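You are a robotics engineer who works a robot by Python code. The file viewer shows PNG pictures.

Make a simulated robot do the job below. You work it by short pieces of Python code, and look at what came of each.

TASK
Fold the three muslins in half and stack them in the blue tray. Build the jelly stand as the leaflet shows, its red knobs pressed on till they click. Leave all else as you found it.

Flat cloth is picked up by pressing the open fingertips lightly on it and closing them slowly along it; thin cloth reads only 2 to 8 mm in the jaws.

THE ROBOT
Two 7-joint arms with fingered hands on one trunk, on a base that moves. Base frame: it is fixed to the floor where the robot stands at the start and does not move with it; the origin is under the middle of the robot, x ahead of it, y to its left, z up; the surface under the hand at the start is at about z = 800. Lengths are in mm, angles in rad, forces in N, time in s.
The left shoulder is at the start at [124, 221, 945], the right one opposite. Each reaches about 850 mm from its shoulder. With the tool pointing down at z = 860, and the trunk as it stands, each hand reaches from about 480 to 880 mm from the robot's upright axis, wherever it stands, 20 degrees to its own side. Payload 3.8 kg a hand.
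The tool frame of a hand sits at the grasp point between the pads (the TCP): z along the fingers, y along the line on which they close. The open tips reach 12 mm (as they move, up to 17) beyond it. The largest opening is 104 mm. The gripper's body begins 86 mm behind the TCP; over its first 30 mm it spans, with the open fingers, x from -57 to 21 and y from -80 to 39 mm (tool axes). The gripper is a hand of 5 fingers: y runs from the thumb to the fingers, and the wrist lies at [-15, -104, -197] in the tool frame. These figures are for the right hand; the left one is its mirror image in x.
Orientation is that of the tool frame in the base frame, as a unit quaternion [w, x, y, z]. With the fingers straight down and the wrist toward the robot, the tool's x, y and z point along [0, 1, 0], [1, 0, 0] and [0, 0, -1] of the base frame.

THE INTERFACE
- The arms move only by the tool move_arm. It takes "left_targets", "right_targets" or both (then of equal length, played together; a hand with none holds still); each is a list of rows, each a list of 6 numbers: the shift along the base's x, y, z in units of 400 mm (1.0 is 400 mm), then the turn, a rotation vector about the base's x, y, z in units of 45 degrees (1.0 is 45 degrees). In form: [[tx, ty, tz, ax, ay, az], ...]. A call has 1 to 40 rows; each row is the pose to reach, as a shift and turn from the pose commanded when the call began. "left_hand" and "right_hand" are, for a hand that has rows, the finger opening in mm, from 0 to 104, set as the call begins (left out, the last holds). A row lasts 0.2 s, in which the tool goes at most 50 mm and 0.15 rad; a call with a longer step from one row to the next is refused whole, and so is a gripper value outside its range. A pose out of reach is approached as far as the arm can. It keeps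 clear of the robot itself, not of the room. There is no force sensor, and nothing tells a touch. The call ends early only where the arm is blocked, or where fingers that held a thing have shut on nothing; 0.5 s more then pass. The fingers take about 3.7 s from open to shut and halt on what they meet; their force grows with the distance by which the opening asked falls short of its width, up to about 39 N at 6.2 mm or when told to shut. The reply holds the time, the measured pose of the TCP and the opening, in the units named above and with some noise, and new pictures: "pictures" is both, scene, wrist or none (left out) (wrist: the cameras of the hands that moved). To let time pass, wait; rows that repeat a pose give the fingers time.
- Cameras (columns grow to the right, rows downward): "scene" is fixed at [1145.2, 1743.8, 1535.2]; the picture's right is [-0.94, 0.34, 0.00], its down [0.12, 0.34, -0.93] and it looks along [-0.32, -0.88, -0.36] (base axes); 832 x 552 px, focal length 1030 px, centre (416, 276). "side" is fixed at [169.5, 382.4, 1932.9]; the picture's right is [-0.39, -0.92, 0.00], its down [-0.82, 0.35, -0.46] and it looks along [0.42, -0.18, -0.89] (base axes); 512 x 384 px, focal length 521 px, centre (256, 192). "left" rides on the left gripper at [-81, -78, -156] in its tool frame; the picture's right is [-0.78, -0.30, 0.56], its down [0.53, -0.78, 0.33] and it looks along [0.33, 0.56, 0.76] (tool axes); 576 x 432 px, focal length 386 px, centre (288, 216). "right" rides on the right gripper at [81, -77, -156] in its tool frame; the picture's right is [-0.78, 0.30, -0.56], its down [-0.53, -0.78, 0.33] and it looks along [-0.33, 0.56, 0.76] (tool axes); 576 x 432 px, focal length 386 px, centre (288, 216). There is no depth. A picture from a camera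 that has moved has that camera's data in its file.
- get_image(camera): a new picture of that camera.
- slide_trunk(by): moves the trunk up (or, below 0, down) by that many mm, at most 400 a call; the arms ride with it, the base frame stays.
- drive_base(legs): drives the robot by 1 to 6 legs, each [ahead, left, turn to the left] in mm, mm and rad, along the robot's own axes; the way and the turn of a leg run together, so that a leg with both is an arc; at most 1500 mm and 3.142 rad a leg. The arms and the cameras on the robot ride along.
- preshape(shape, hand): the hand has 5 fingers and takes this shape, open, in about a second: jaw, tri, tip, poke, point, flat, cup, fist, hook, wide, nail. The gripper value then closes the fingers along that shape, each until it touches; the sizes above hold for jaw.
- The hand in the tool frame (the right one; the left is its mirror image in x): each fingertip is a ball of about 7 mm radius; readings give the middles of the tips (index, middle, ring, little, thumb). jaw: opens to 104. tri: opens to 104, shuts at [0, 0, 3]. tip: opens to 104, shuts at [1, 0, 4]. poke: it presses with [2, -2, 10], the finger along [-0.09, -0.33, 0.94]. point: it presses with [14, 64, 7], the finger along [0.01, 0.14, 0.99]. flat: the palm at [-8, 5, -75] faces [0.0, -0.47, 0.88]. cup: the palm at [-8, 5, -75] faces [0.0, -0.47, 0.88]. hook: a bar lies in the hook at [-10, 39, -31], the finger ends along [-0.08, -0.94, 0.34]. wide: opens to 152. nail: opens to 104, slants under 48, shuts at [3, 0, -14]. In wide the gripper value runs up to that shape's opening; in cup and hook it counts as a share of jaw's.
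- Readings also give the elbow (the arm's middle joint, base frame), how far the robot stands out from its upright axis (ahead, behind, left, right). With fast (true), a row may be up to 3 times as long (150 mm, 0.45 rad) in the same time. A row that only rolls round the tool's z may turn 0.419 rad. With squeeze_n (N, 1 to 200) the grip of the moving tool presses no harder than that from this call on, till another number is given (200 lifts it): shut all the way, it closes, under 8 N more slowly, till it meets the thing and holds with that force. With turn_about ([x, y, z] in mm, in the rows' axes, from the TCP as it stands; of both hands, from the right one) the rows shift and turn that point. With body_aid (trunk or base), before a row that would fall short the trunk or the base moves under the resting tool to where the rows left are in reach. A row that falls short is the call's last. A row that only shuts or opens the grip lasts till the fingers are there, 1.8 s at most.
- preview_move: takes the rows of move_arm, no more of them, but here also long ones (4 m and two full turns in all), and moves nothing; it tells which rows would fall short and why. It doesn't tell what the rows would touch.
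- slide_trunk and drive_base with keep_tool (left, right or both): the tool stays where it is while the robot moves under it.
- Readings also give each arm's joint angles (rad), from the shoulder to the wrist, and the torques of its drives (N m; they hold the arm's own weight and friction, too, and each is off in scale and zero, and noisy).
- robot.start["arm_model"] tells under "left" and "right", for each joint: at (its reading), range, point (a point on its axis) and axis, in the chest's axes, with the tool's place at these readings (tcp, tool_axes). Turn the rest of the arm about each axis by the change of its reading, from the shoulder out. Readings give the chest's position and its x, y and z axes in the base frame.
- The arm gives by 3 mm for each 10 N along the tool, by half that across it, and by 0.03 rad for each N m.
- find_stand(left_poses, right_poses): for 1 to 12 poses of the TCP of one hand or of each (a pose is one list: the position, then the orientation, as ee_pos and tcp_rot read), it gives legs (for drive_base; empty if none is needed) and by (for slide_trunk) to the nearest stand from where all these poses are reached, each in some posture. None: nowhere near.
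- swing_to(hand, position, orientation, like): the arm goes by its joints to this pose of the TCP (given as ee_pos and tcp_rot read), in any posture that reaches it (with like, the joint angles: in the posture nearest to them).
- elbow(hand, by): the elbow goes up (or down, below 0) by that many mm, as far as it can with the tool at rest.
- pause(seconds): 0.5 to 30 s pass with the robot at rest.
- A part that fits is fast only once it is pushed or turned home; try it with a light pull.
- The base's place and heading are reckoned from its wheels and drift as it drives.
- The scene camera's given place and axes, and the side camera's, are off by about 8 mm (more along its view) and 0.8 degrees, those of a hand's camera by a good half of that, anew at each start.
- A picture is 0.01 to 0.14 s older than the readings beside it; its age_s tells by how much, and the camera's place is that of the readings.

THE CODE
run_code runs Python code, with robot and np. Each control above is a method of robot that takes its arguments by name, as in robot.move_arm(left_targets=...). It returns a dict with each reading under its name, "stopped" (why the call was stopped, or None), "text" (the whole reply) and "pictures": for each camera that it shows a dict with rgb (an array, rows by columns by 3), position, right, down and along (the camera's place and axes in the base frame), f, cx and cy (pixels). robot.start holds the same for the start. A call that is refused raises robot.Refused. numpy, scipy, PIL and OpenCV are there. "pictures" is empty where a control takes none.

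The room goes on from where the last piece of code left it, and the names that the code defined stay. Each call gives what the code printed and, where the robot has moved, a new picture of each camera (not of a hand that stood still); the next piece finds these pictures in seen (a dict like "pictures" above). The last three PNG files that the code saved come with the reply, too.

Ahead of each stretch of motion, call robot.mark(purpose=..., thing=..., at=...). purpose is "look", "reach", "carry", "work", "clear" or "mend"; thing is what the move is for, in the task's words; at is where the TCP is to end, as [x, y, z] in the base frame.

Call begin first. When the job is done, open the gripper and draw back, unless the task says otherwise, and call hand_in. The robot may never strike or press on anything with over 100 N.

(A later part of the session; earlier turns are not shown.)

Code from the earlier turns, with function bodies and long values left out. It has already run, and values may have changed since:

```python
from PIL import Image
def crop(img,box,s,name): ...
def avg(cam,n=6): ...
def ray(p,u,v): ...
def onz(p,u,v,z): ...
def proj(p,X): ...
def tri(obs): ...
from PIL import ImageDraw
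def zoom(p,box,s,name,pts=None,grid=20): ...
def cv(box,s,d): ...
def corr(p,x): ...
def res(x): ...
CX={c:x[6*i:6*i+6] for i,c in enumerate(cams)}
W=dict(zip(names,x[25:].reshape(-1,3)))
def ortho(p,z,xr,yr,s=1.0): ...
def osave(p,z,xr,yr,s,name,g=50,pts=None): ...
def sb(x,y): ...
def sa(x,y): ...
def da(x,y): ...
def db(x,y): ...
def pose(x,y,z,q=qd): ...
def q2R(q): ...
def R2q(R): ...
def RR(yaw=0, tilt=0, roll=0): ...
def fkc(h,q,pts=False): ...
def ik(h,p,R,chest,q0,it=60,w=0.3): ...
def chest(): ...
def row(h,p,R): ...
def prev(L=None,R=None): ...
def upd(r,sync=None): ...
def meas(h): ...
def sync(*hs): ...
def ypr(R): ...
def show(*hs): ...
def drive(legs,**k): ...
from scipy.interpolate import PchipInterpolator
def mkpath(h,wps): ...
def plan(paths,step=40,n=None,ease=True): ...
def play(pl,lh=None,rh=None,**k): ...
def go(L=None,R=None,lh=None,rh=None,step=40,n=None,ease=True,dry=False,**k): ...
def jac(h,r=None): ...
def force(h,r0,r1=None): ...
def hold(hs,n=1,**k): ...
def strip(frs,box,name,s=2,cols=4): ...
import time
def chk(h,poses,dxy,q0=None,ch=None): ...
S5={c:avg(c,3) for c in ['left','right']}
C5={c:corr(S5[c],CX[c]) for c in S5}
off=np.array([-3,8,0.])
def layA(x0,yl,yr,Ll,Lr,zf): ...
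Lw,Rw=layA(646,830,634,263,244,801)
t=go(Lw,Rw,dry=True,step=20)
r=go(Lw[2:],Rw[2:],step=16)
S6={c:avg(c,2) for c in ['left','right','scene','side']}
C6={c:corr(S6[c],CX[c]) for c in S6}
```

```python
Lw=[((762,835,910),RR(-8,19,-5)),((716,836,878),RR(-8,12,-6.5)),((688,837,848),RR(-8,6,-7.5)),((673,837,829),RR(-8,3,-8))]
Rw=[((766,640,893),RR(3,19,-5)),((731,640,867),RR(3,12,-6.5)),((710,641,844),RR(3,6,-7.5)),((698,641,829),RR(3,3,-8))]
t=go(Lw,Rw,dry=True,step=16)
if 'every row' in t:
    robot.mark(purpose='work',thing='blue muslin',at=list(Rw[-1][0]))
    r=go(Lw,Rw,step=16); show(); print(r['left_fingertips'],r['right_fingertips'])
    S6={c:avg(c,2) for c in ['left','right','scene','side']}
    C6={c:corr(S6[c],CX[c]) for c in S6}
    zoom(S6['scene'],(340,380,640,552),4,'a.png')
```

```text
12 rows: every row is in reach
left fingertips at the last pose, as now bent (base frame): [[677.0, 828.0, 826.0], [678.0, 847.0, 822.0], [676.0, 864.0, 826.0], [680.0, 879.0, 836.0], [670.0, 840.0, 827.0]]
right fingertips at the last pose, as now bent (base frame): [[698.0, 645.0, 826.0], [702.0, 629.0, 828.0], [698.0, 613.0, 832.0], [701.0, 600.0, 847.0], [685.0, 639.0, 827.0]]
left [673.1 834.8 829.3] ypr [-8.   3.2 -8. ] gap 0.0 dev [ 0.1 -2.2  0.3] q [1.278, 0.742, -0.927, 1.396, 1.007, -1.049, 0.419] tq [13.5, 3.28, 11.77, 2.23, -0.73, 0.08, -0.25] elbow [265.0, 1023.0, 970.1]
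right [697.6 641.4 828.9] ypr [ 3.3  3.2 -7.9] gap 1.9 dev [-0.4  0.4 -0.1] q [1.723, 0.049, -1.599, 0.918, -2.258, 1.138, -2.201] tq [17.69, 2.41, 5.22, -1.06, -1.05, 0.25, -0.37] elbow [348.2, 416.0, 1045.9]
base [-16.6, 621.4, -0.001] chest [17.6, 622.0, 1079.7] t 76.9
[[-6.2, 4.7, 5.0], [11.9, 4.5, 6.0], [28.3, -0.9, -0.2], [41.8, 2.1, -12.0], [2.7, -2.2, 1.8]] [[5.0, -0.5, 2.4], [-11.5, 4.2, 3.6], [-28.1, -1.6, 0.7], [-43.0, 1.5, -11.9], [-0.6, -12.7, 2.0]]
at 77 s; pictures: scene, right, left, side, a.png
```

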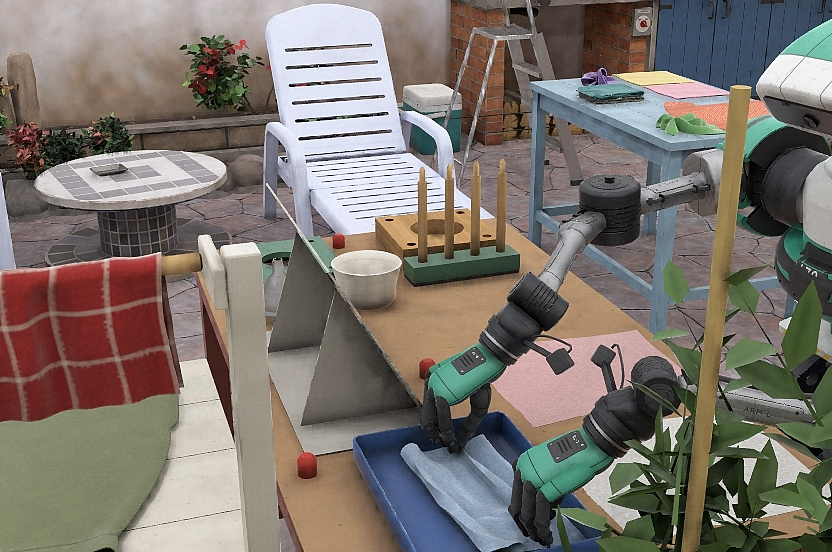

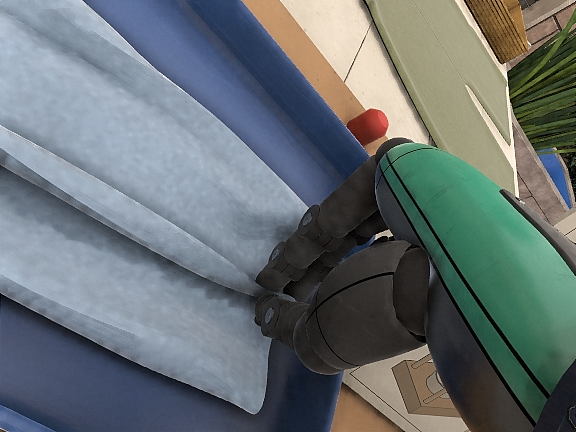

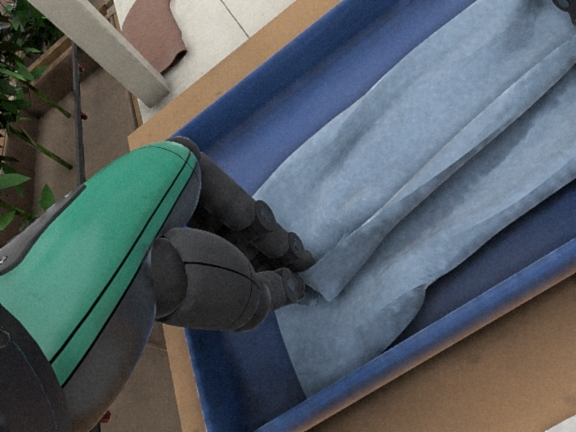

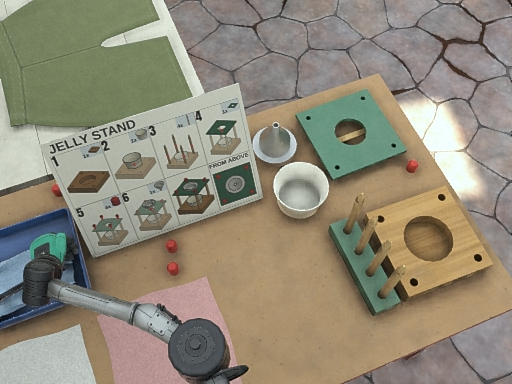

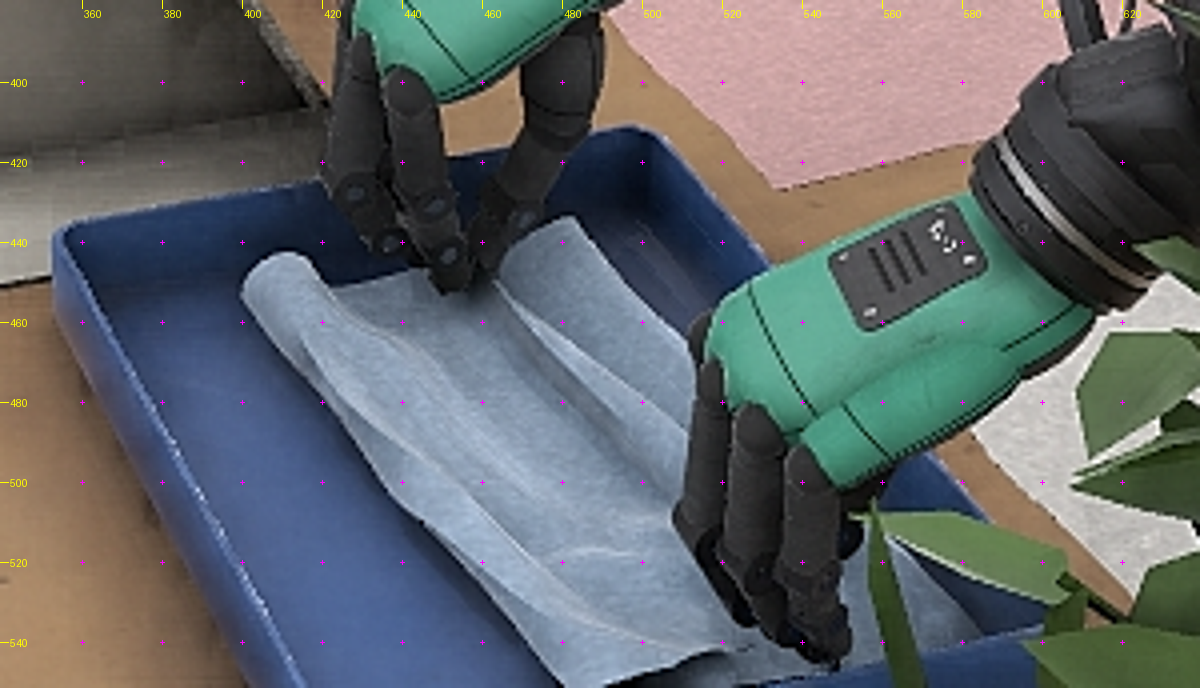

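```python
zoom(S6['left'],(230,0,576,432),3,'a.png')
zoom(S6['right'],(0,60,340,432),3,'b.png')
osave(C6['left'],810,(580,860),(600,920),3,'c.png',g=20)
```

```text
at 77 s; pictures: a.png, b.png, c.png
```

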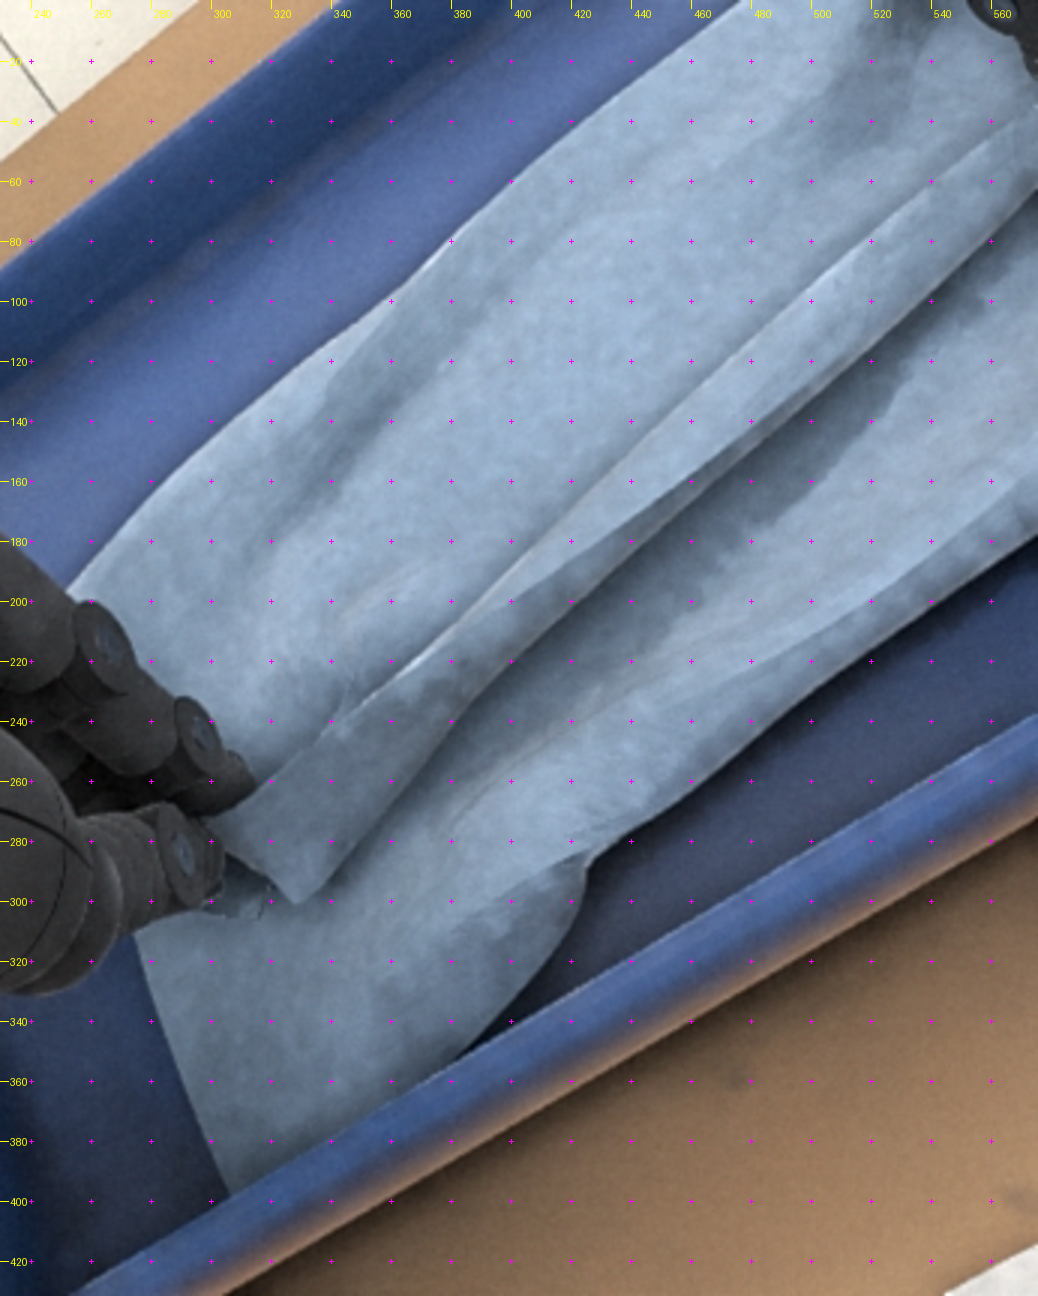

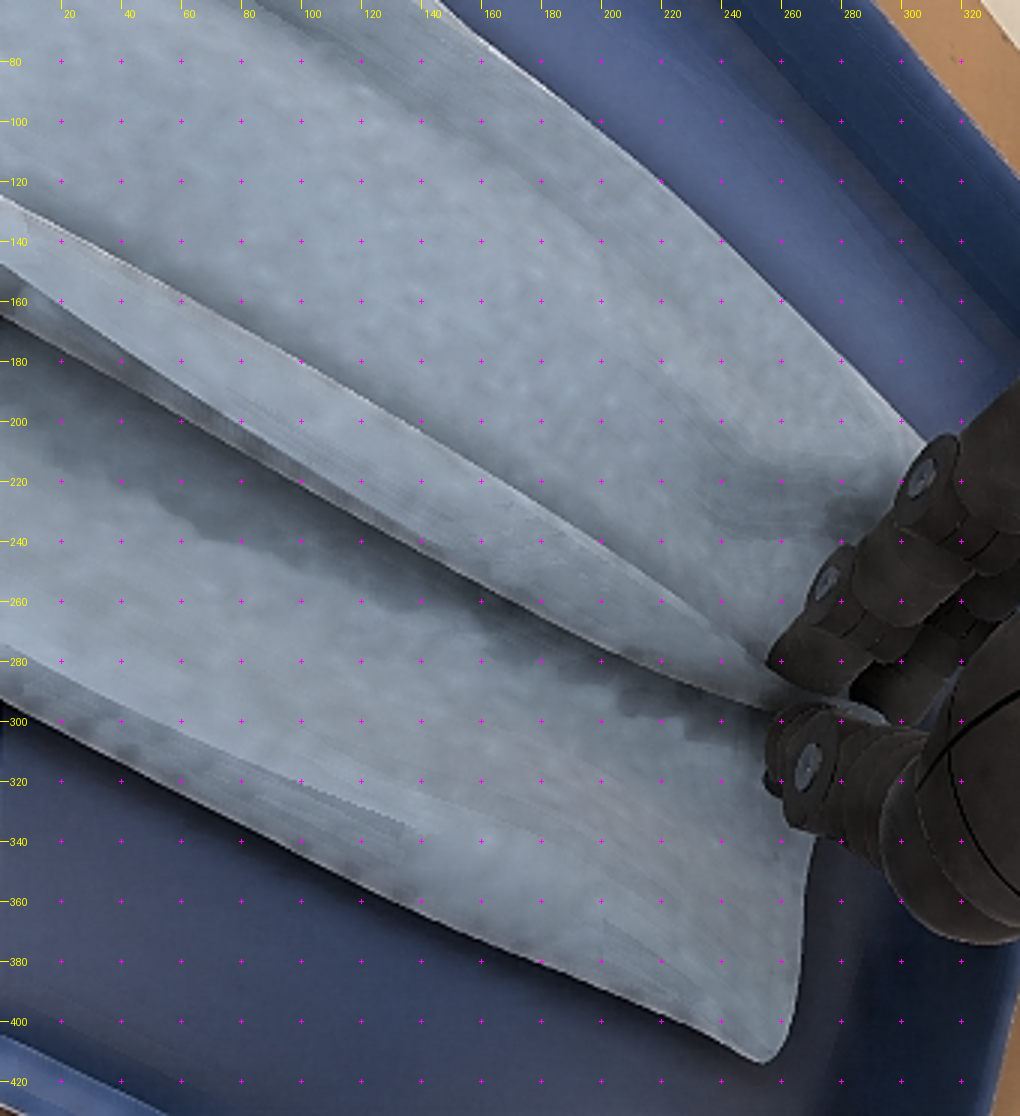

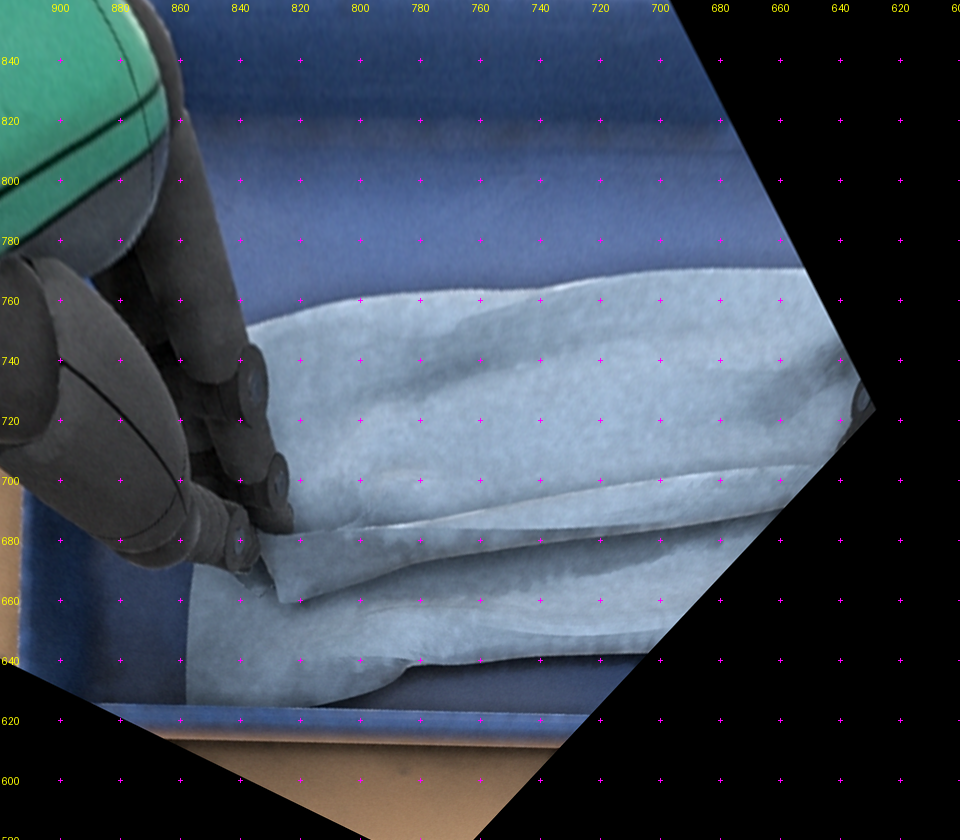

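```python
def sim(path,Lp=250,gap_t=None,Lg=14.,mu=0.5,zf=805.,T_after=1.0,snap=8,crest=14,hemcurl=0):
    # path: list of (t,x,z); cloth 302 long, pinched at Lp from the bottom hem
    ds=302/60;N=61;ip=int(round(Lp/ds));ic=ip+int(round(crest/ds));jp=min(2*ic-ip,N-1)
    path=np.array(path,float);fx=PchipInterpolator(path[:,0],path[:,1:])
    h=path[0,1:];X=np.zeros((N,2))
    for i in range(N):
        X[i]=h+([1,(i-ip)*ds] if i<ic else [0,(ic-ip)*ds] if i==ic else [-1,(2*ic-i-ip)*ds])
    X[:6,0]+=hemcurl*(np.arange(6,0,-1)/6)**2
    V=np.zeros_like(X);g=9810;kb=g/ds*Lg**3/ds**2;ks=2e6;dt=3e-4;kc=1e6
    Tn=path[-1,0];n=int((Tn+T_after)/dt);out=[];H=fx(np.clip(np.arange(n)*dt,0,Tn))
    I,J=np.meshgrid(np.arange(N),np.arange(N-1),indexing='ij');far=(np.abs(I-J-.5)>3)
    for s in range(n):
        t=s*dt;h=H[s];F=np.zeros_like(X);F[:,1]-=g
        E=np.diff(X,axis=0);l=np.linalg.norm(E,axis=1);U=E/l[:,None]
        f=(ks*(l-ds)+200*(np.diff(V,axis=0)*U).sum(1))[:,None]*U;F[:-1]+=f;F[1:]-=f
        th=np.arctan2(U[:-1,0]*U[1:,1]-U[:-1,1]*U[1:,0],(U[:-1]*U[1:]).sum(1));Nn=np.c_[-U[:,1],U[:,0]]
        m=kb*th;q=np.zeros(N-1);q[:-1]+=m;q[1:]-=m;f=q[:,None]*Nn;F[1:]+=f;F[:-1]-=f
        def con(d,nr,vrel):
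            fn=np.maximum(0,kc*d-300*(vrel*nr).sum(-1))*(d>0);vt=vrel-(vrel*nr).sum(-1)[...,None]*nr;sp=np.linalg.norm(vt,axis=-1)+1e-9
            return fn[...,None]*nr-(np.minimum(mu*fn,sp*1200)/sp)[...,None]*vt
        fl=np.where(X[:,0]<616,798,zf);F+=con(fl+1-X[:,1],np.array([0,1.])+0*X,V)
        for wx in (617,824):
            D=X-np.c_[np.full(N,wx),np.clip(X[:,1],790,829)];dn=np.linalg.norm(D,axis=1)+1e-9;F+=con(4-dn,D/dn[:,None],V)
        if s%20==0:
            pi,pj=np.nonzero(far&(np.linalg.norm(X[:,None]-(X[:-1]+X[1:])[None]/2,axis=2)<7))
        if len(pi):
            a=((X[pi]-X[pj])*U[pj]).sum(1)/l[pj];ok=(a>=-.05)&(a<=1.05);a=a.clip(0,1)[:,None]
            D=X[pi]-X[pj]-a*E[pj];dn=np.linalg.norm(D,axis=1)+1e-9
            f=.5*con((2-dn)*ok,D/dn[:,None],V[pi]-V[pj]*(1-a)-V[pj+1]*a)
            np.add.at(F,pi,f);np.add.at(F,pj,-f*(1-a));np.add.at(F,pj+1,-f*a)
        op=0 if (gap_t is None or t<gap_t) else min(25,14*(t-gap_t))
        vh=(H[min(s+1,n-1)]-h)/dt
        for sg in (1,-1):
            D=X-(h+[sg*(9+op),-3]);dn=np.linalg.norm(D,axis=1);F+=con(8-dn,D/dn[:,None],V-vh-np.array([sg*14*(0<op<25),0]))
        V+=dt*(F-4*V);X+=dt*V
        if op<1.5:
            for i,o in ((ip,1),(jp,-1)): X[i]=h+[o,0];V[i]=vh
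        if s%int(0.25/dt)==0 or s==n-1: out.append((t,X.copy(),h.copy()))
    return out
def draw(outs,name):
    im=Image.new('RGB',(1400,450*((len(outs)+1)//2)),'white');d=ImageDraw.Draw(im)
    for k,out in enumerate(outs):
        T=lambda p:((p[0]-560)*2.3+700*(k%2),440+450*(k//2)-(p[1]-795)*2.3)
        d.line([T(p) for p in [(617,831),(617,805),(824,805),(824,831)]],fill='black',width=2)
        for xx in range(620,830,20): d.text(T((xx-3,802)),str(xx),fill='black')
        for t,X,h in out[::2]: d.line([T(p) for p in X if p[1]<985],fill=(170,170,230))
        d.line([T(p) for p in out[-1][1]],fill='red',width=2)
        print(k,'hem',out[-1][1][0].round(),'top',out[-1][1][-1].round(),'fold',out[-1][1][:,0].max().round())
    im.save(name)
t0=time.time()
pA=[(0,600,1066),(.5,600,1066),(1.1,640,1056),(2,720,995),(3,806,925),(3.6,770,912),(4.2,715,880),(4.7,686,850),(5.2,690,822)]
o1=sim(pA,Lp=255,gap_t=5.3,T_after=1.8,hemcurl=5);print(time.time()-t0)
pB=[(0,632,1070),(.5,632,1070),(1.1,680,1040),(2,740,982),(3,806,918),(3.6,770,912),(4.2,715,880),(4.7,686,850),(5.2,690,822)]
o2=sim(pB,Lp=255,gap_t=5.3,T_after=1.8,hemcurl=5)
draw([o1,o2],'a.png')
```

```text
5.783417701721191
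0 hem [636. 806.] top [697. 808.] fold 781.0
1 hem [636. 806.] top [698. 808.] fold 781.0
at 77 s; pictures: a.png
```

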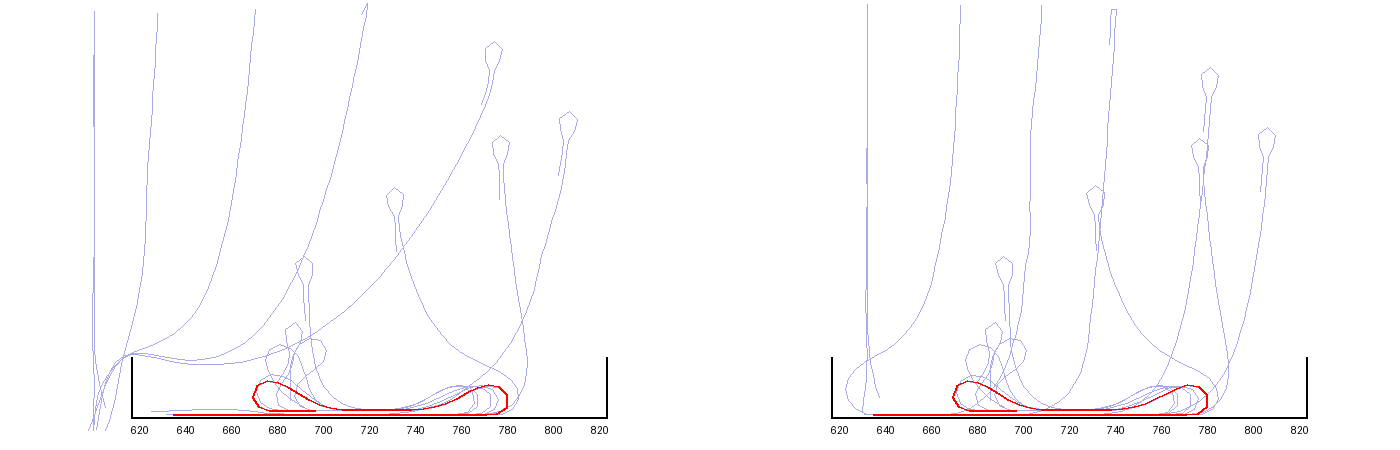

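```python
def mk(Lp,x0=640,over=0,hh=0,zf=805,back=0,zend=13):
    a=302-Lp; fl=max(a-28,4)   # flap hanging below the pinch
    p=[(0,x0-15,zf+Lp+12),(.4,x0-15,zf+Lp+12),(1.1,x0+45,zf+Lp-14),(2,x0+105,zf+Lp-75),(2.9,x0+162,zf+Lp-142)]
    xe=x0+a-back
    p+=[(3.5,x0+118,zf+Lp-150),(4.2,xe-over+12,zf+fl+hh+18),(4.6,xe-over,zf+fl+hh),(5.0,xe-over*.45,zf+(fl+hh+zend)/2+1),(5.4,xe,zf+zend)]
    return p
outs=[]
for Lp,over,hh,back in [(246,25,2,8),(246,40,2,8),(263,15,8,8),(263,25,8,8)]:
    outs.append(sim(mk(Lp,over=over,hh=hh,back=back),Lp=Lp,gap_t=5.5,T_after=2.0))
draw(outs,'a.png')
```

```text
0 hem [646. 806.] top [647. 808.] fold 793.0
1 hem [647. 806.] top [651. 808.] fold 777.0
2 hem [647. 806.] top [638. 807.] fold 789.0
3 hem [647. 806.] top [638. 807.] fold 789.0
at 77 s; pictures: a.png
```

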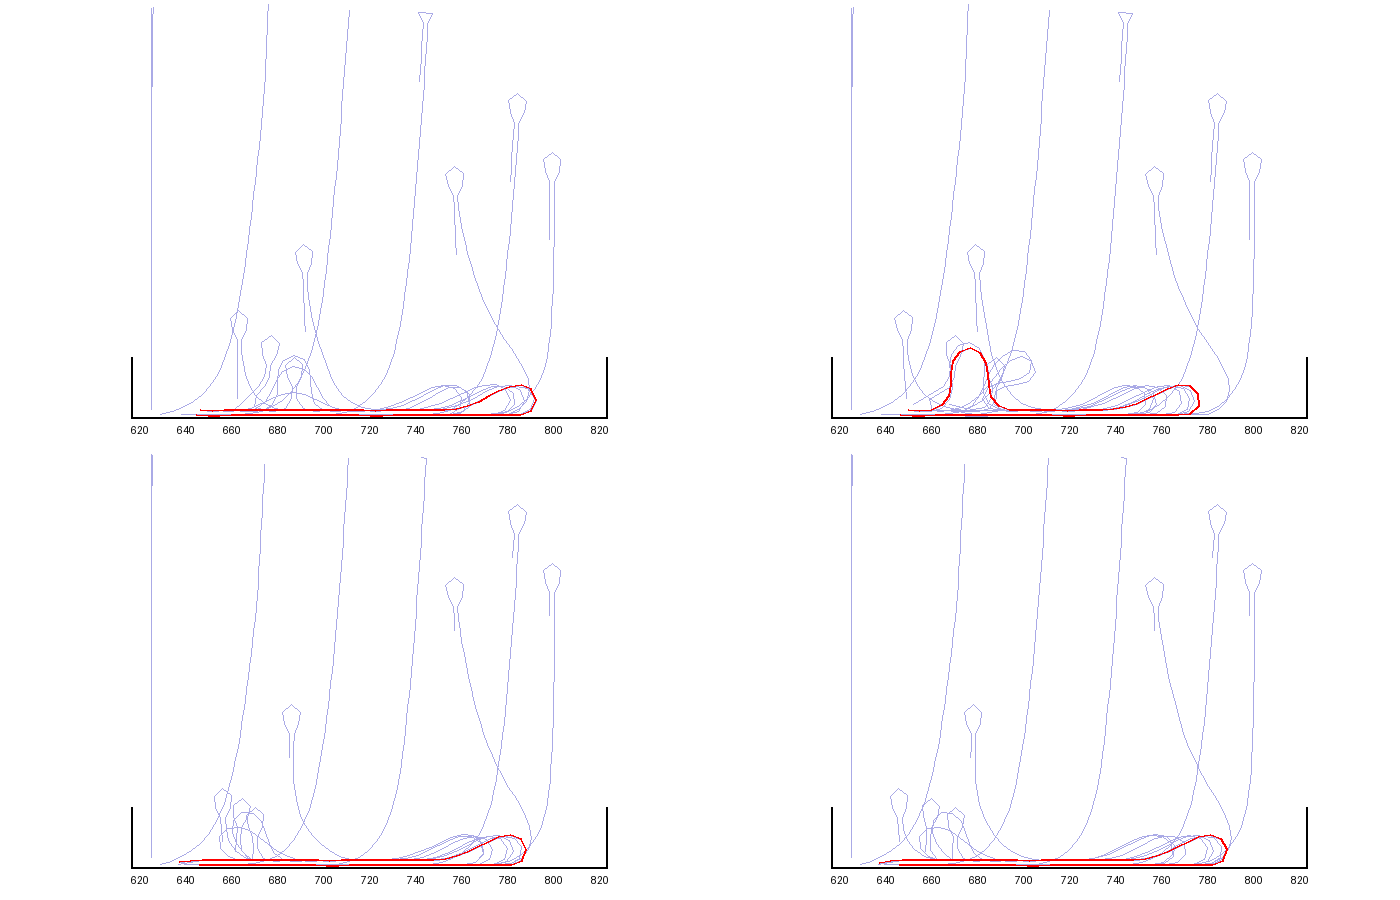

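```python
outs=[]
for Lp,zoff,curl,xs in [(281,0,7,630),(263,0,7,630),(281,0,7,600),(263,0,7,600)]:
    if xs==630: p=[(0,628,1096),(.3,628,1096),(.8,672,1078),(1.3,712,1046),(2,760,988),(2.7,806,922)]
    else: p=[(0,596,1085),(.3,596,1085),(.9,650,1072),(1.4,700,1040),(2,755,985),(2.7,806,922)]
    outs.append(sim(p,Lp=Lp,T_after=.4,hemcurl=curl,crest=8))
draw(outs,'a.png')
```

```text
0 hem [635. 806.] top [805. 922.] fold 812.0
1 hem [670. 806.] top [805. 902.] fold 820.0
2 hem [626. 835.] top [805. 922.] fold 808.0
3 hem [624. 806.] top [802. 902.] fold 809.0
at 77 s; pictures: a.png
```

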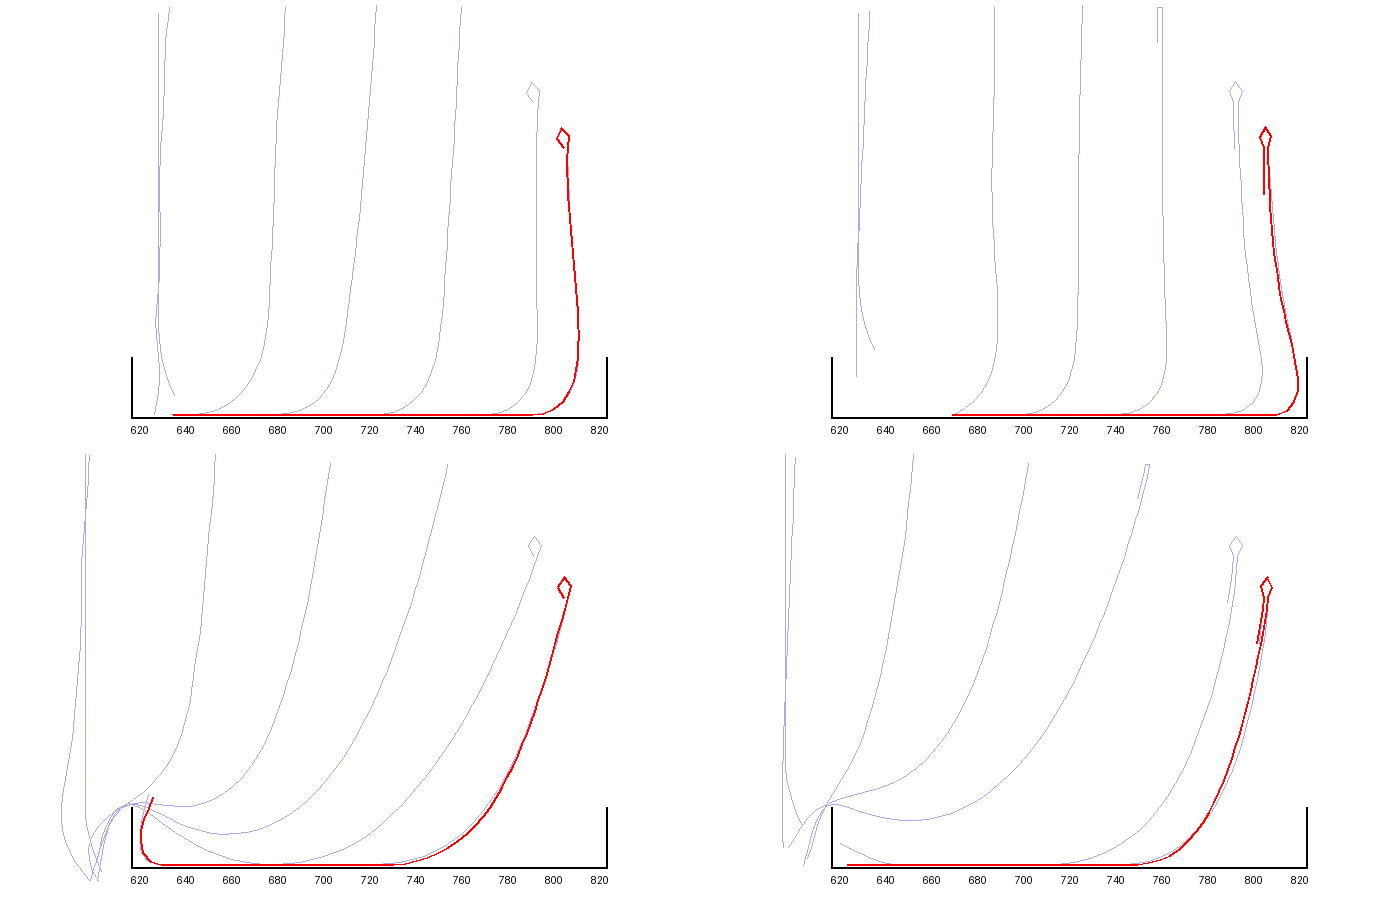

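```python
def LR(pts,yl=837,yr=641,dz=-18,dx=-5):
    Lw=[];Rw=[]
    for x,z,ti,ro,*o in pts:
        ddx,ddz=(o if o else (dx,dz))
        Lw.append(((x,yl,z),RR(-8,ti,ro)));Rw.append(((x+ddx,yr,z+ddz),RR(3,ti,ro)))
    return Lw,Rw
Lw,Rw=LR([(700,880,7,-7,12,-10),(700,960,11,-5),(655,1055,13,-4),(629,1098,13,-4)])
robot.mark(purpose='mend',thing='blue muslin',at=list(Rw[-1][0]))
r=go(Lw,Rw,step=22); show(); time.sleep(2)
S6={c:avg(c,2) for c in ['left','right','scene']}
C6={c:corr(S6[c],CX[c]) for c in S6}
zoom(S6['scene'],(440,380,640,552),5,'a.png')
Image.fromarray(np.hstack([S6['left']['rgb'],S6['right']['rgb']])).save('b.png')
```

```text
left [ 628.9  836.  1098.3] ypr [-7.9 13.2 -3.7] gap 0.0 dev [-0.1 -1.   0.3] q [1.672, 0.792, -0.799, 1.602, 1.07, -1.452, 0.494] tq [12.84, 0.6, 11.16, 1.14, -0.7, 0.43, -0.09] elbow [276.9, 1036.0, 1062.0]
right [ 623.5  640.7 1079.9] ypr [ 2.9 13.  -3.7] gap 1.9 dev [-0.5 -0.3 -0.1] q [2.068, 0.267, -1.391, 1.401, -2.157, 1.489, -2.101] tq [15.35, 2.61, 7.0, -1.05, -0.85, -0.15, -0.31] elbow [334.0, 352.1, 1152.1]
base [-16.6, 621.4, -0.001] chest [17.4, 621.8, 1079.8] t 80.2
at 82 s; pictures: scene, right, left, side, a.png, b.png
```

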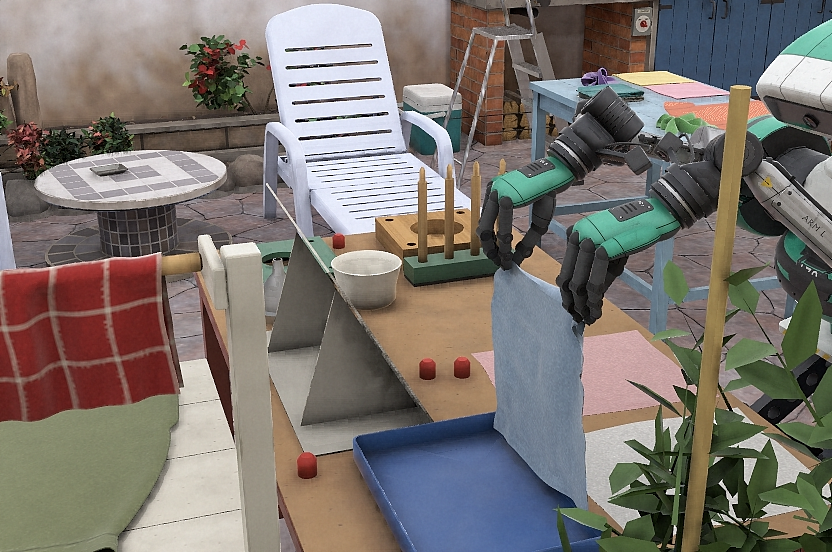

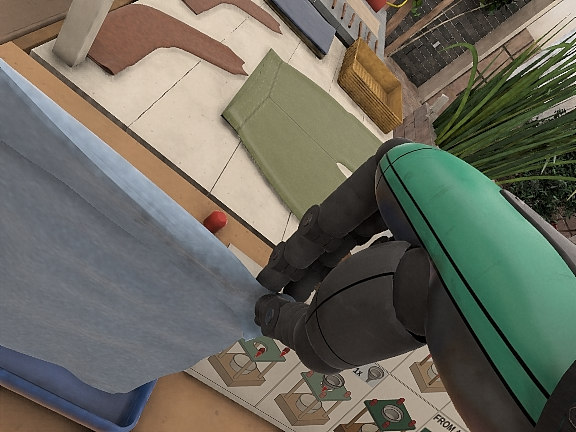

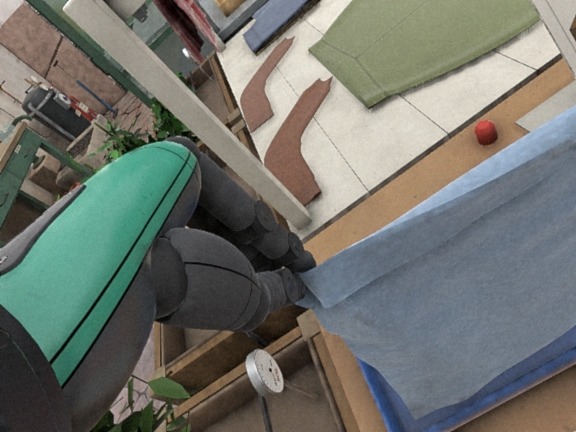

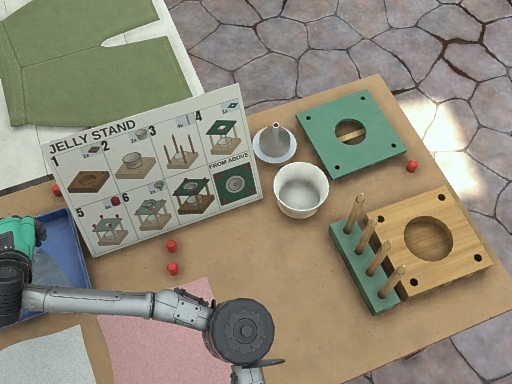

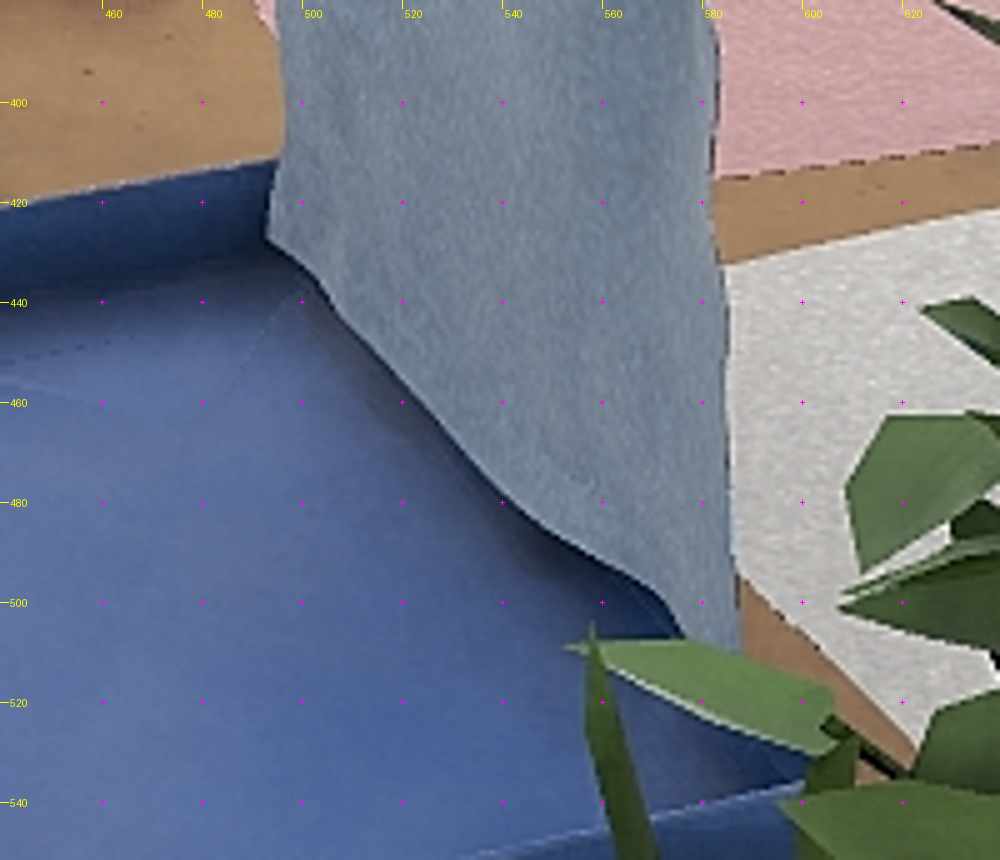

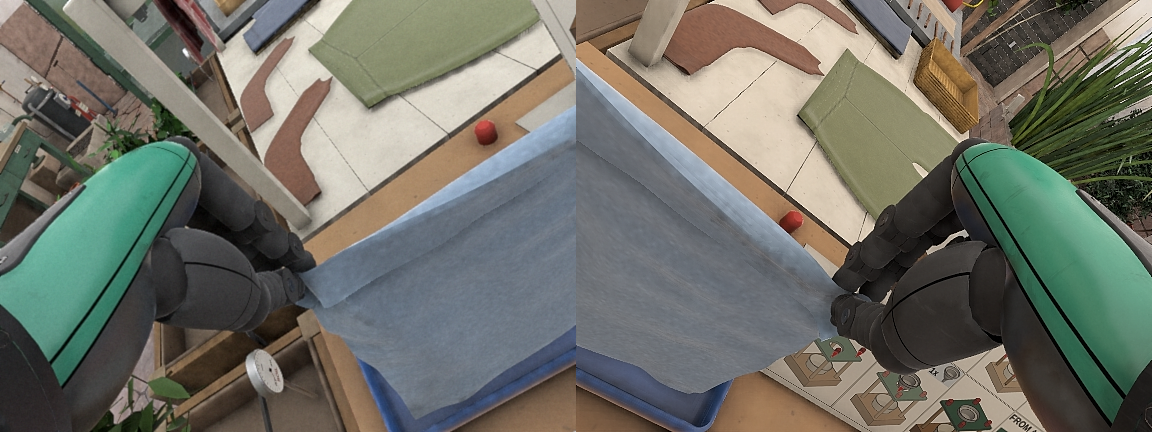

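```python
def sh(p,o): q=dict(p); q['position']=p['position']-np.array(o); return q
print(tri([(C6['scene'],493.5,427.5),(sh(C6['right'],(-3,13,0)),124,393)]))
def onx(p,u,v,x): d=ray(p,u,v);o=p['position'];return o+d*(x-o[0])/d[0]
for uv in [(493.5,427.5),(520,457),(540,479),(571,499)]: print(onx(C6['scene'],*uv,632).round())
print([onz(sh(C6['left'],(-1,6,0)),*uv,825).round() for uv in [(418,419),(470,400),(520,365),(575,327)]])
print([onz(sh(C6['right'],(-3,13,0)),*uv,820).round() for uv in [(124,393),(100,390),(50,366),(0,345)]])
```

```text
(array([634.5719732 , 608.04643748, 823.64560558]), [array([-3.1, -1.7]), array([-5.4,  2.9])])
[632. 613. 823.]
[632. 697. 825.]
[632. 755. 826.]
[632. 835. 847.]
[array([631., 864., 825.]), array([623., 813., 825.]), array([626., 758., 825.]), array([630., 700., 825.])]
[array([640., 604., 820.]), array([633., 625., 820.]), array([633., 672., 820.]), array([631., 714., 820.])]
at 82 s; pictures: none, as the robot has not moved
```

```python
Lw,Rw=LR([(632,1085,13,-4),(646,1074,14,-4),(682,1057,16,-4),(722,1024,19,-4),(766,978,22,-4),(805,934,24,-4)])
robot.mark(purpose='work',thing='blue muslin',at=list(Rw[-1][0]))
r=go(Lw,Rw,step=15); show()
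S6={c:avg(c,2) for c in ['scene','side']}
C6={c:corr(S6[c],CX[c]) for c in S6}
zoom(S6['scene'],(340,380,640,552),4,'a.png')
osave(C6['scene'],803,(580,860),(560,920),2.6,'b.png',g=20)
osave(C6['side'],803,(580,860),(560,920),2.6,'c.png',g=20)
```

```text
left [804.8 835.1 933.2] ypr [-8.1 23.9 -4.1] gap 0.0 dev [-0.2 -1.9 -0.8] q [1.499, 0.476, -0.885, 0.927, 0.911, -0.75, 0.19] tq [16.56, 2.37, 9.51, 3.51, -0.92, 0.68, -0.11] elbow [319.1, 956.0, 1007.9]
right [799.4 641.4 915.6] ypr [ 3.2 23.9 -4. ] gap 1.9 dev [-0.6  0.4 -0.4] q [1.772, -0.094, -1.559, 0.55, -2.447, 0.787, -2.189] tq [18.44, 2.42, 2.99, -1.65, -1.07, 0.02, -0.34] elbow [343.8, 457.0, 1062.0]
base [-16.6, 621.4, -0.001] chest [17.4, 621.9, 1080.0] t 86.4
at 86 s; pictures: scene, right, left, side, a.png, b.png, c.png
```

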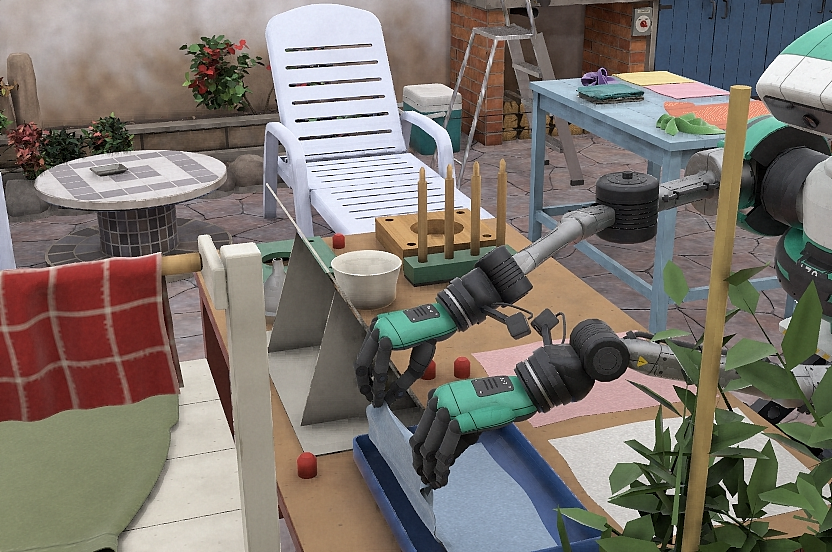

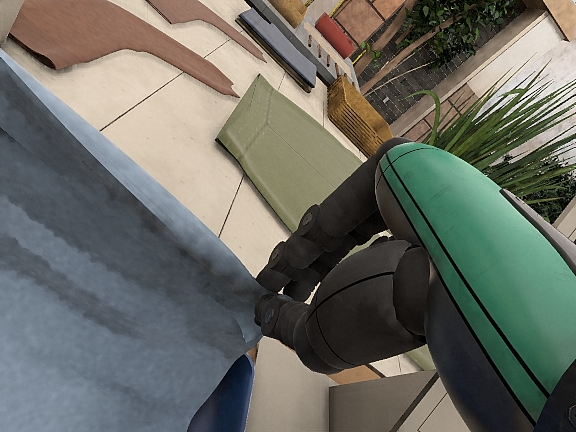

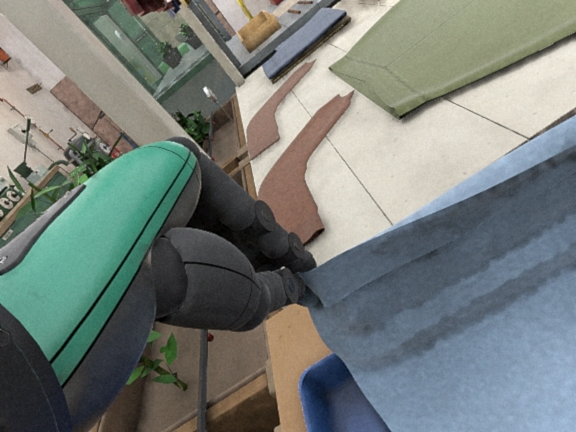

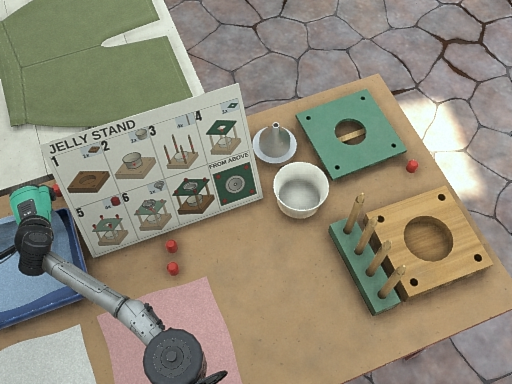

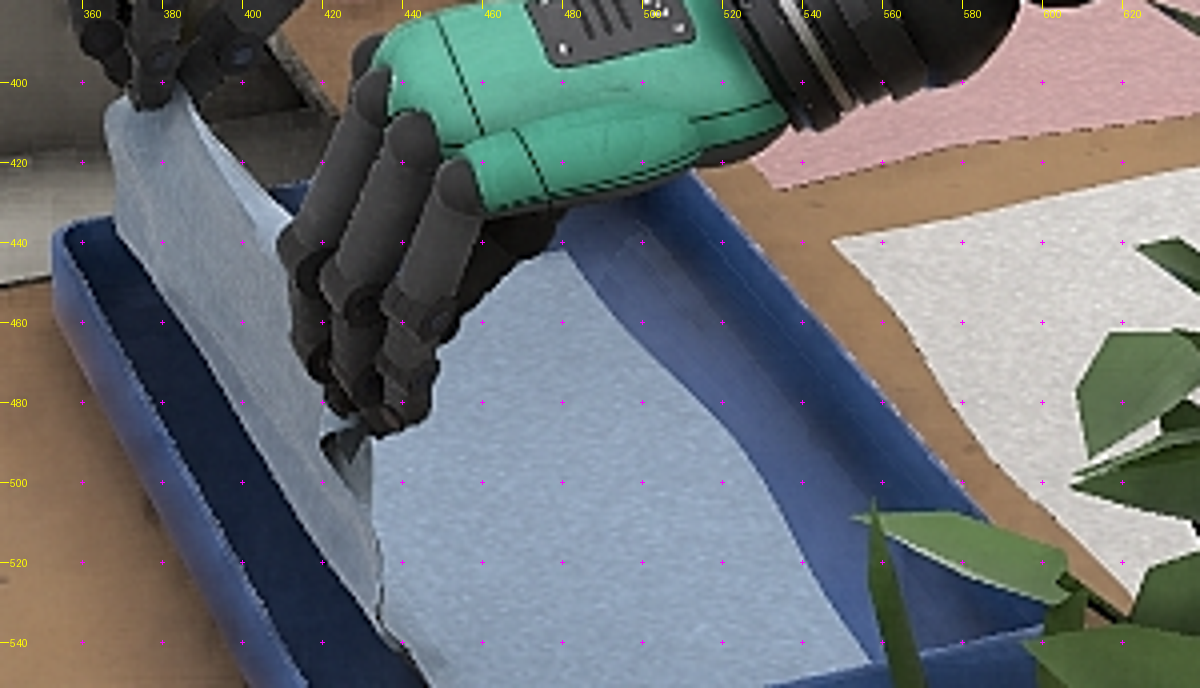

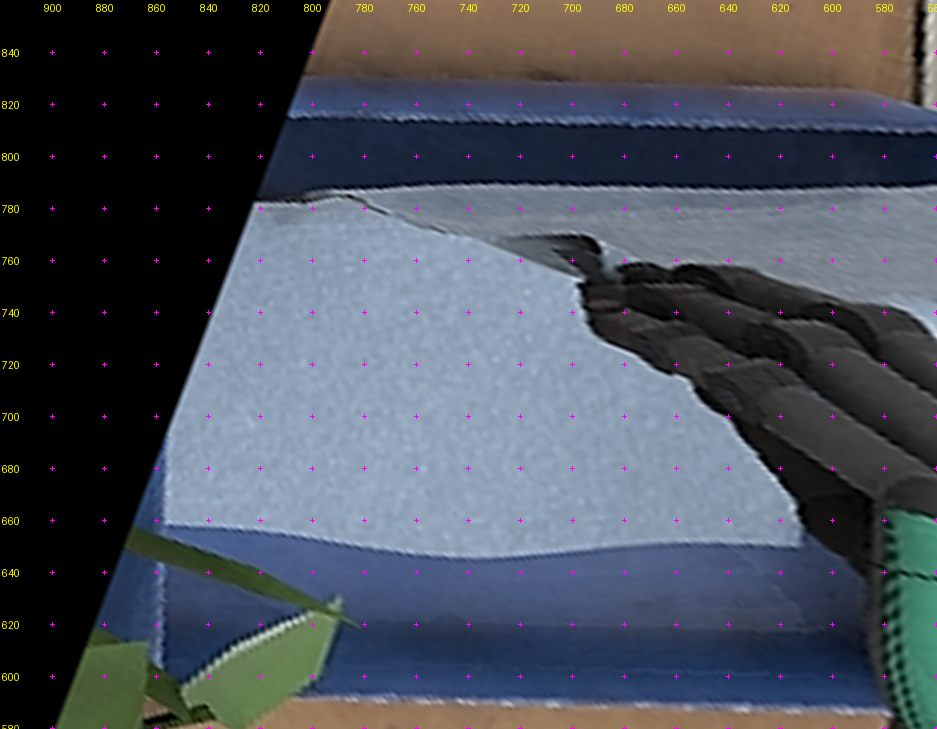

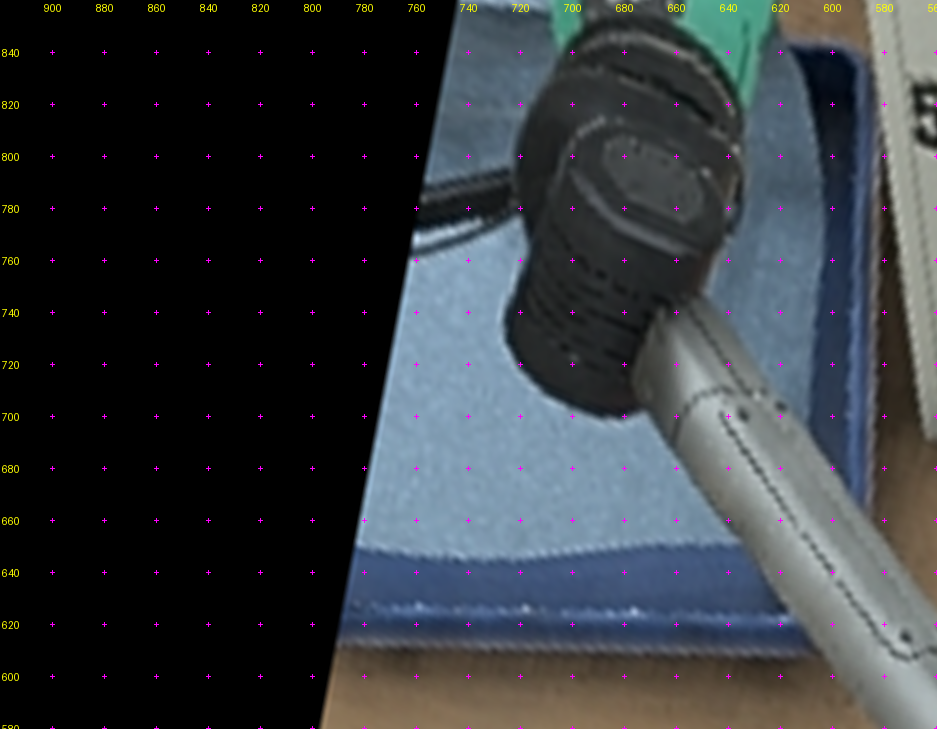

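```python
def LR2(Lp,Rp,ti,ro,yl=837,yr=641,yawl=-8,yawr=3):
    return [((x,yl,z),RR(yawl,t,r)) for (x,z),t,r in zip(Lp,ti,ro)],[((x,yr,z),RR(yawr,t,r)) for (x,z),t,r in zip(Rp,ti,ro)]
Lw,Rw=LR2([(770,928),(720,896),(678,862),(662,841),(672,830),(684,824)],[(768,913),(722,890),(681,864),(666,845),(677,833),(690,826)],[19,11,4,1,0,0],[-5,-6.5,-7.5,-8,-8,-8])
t=go(Lw,Rw,dry=True,step=14)
if 'every row' in t:
    robot.mark(purpose='work',thing='blue muslin',at=list(Rw[-1][0]))
    r=go(Lw,Rw,step=14); show()
    S6={c:avg(c,2) for c in ['left','right','scene']}
    zoom(S6['scene'],(340,380,640,552),4,'a.png')
```

```text
16 rows: every row is in reach
left fingertips at the last pose, as now bent (base frame): [[687.0, 828.0, 820.0], [689.0, 847.0, 817.0], [686.0, 864.0, 821.0], [691.0, 879.0, 831.0], [681.0, 840.0, 822.0]]
right fingertips at the last pose, as now bent (base frame): [[690.0, 645.0, 823.0], [694.0, 629.0, 825.0], [690.0, 613.0, 829.0], [694.0, 600.0, 844.0], [677.0, 639.0, 824.0]]
left [683.1 835.8 825.9] ypr [-7.8  0.2 -8.2] gap 0.0 dev [-0.9 -1.2  1.9] q [1.321, 0.674, -0.929, 1.276, 1.033, -1.093, 0.363] tq [13.23, 2.47, 9.49, 2.19, -0.74, 0.13, -0.22] elbow [280.0, 1006.1, 973.1]
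right [688.5 641.2 827.5] ypr [ 3.   0.2 -8. ] gap 1.9 dev [-1.5  0.2  1.5] q [1.717, 0.04, -1.571, 0.902, -2.227, 1.18, -2.241] tq [16.89, 2.05, 4.53, -0.22, -0.83, 0.13, -0.23] elbow [348.1, 419.0, 1045.1]
base [-16.7, 621.4, -0.001] chest [16.7, 621.9, 1079.6] t 90.2
at 90 s; pictures: scene, right, left, side, a.png
```

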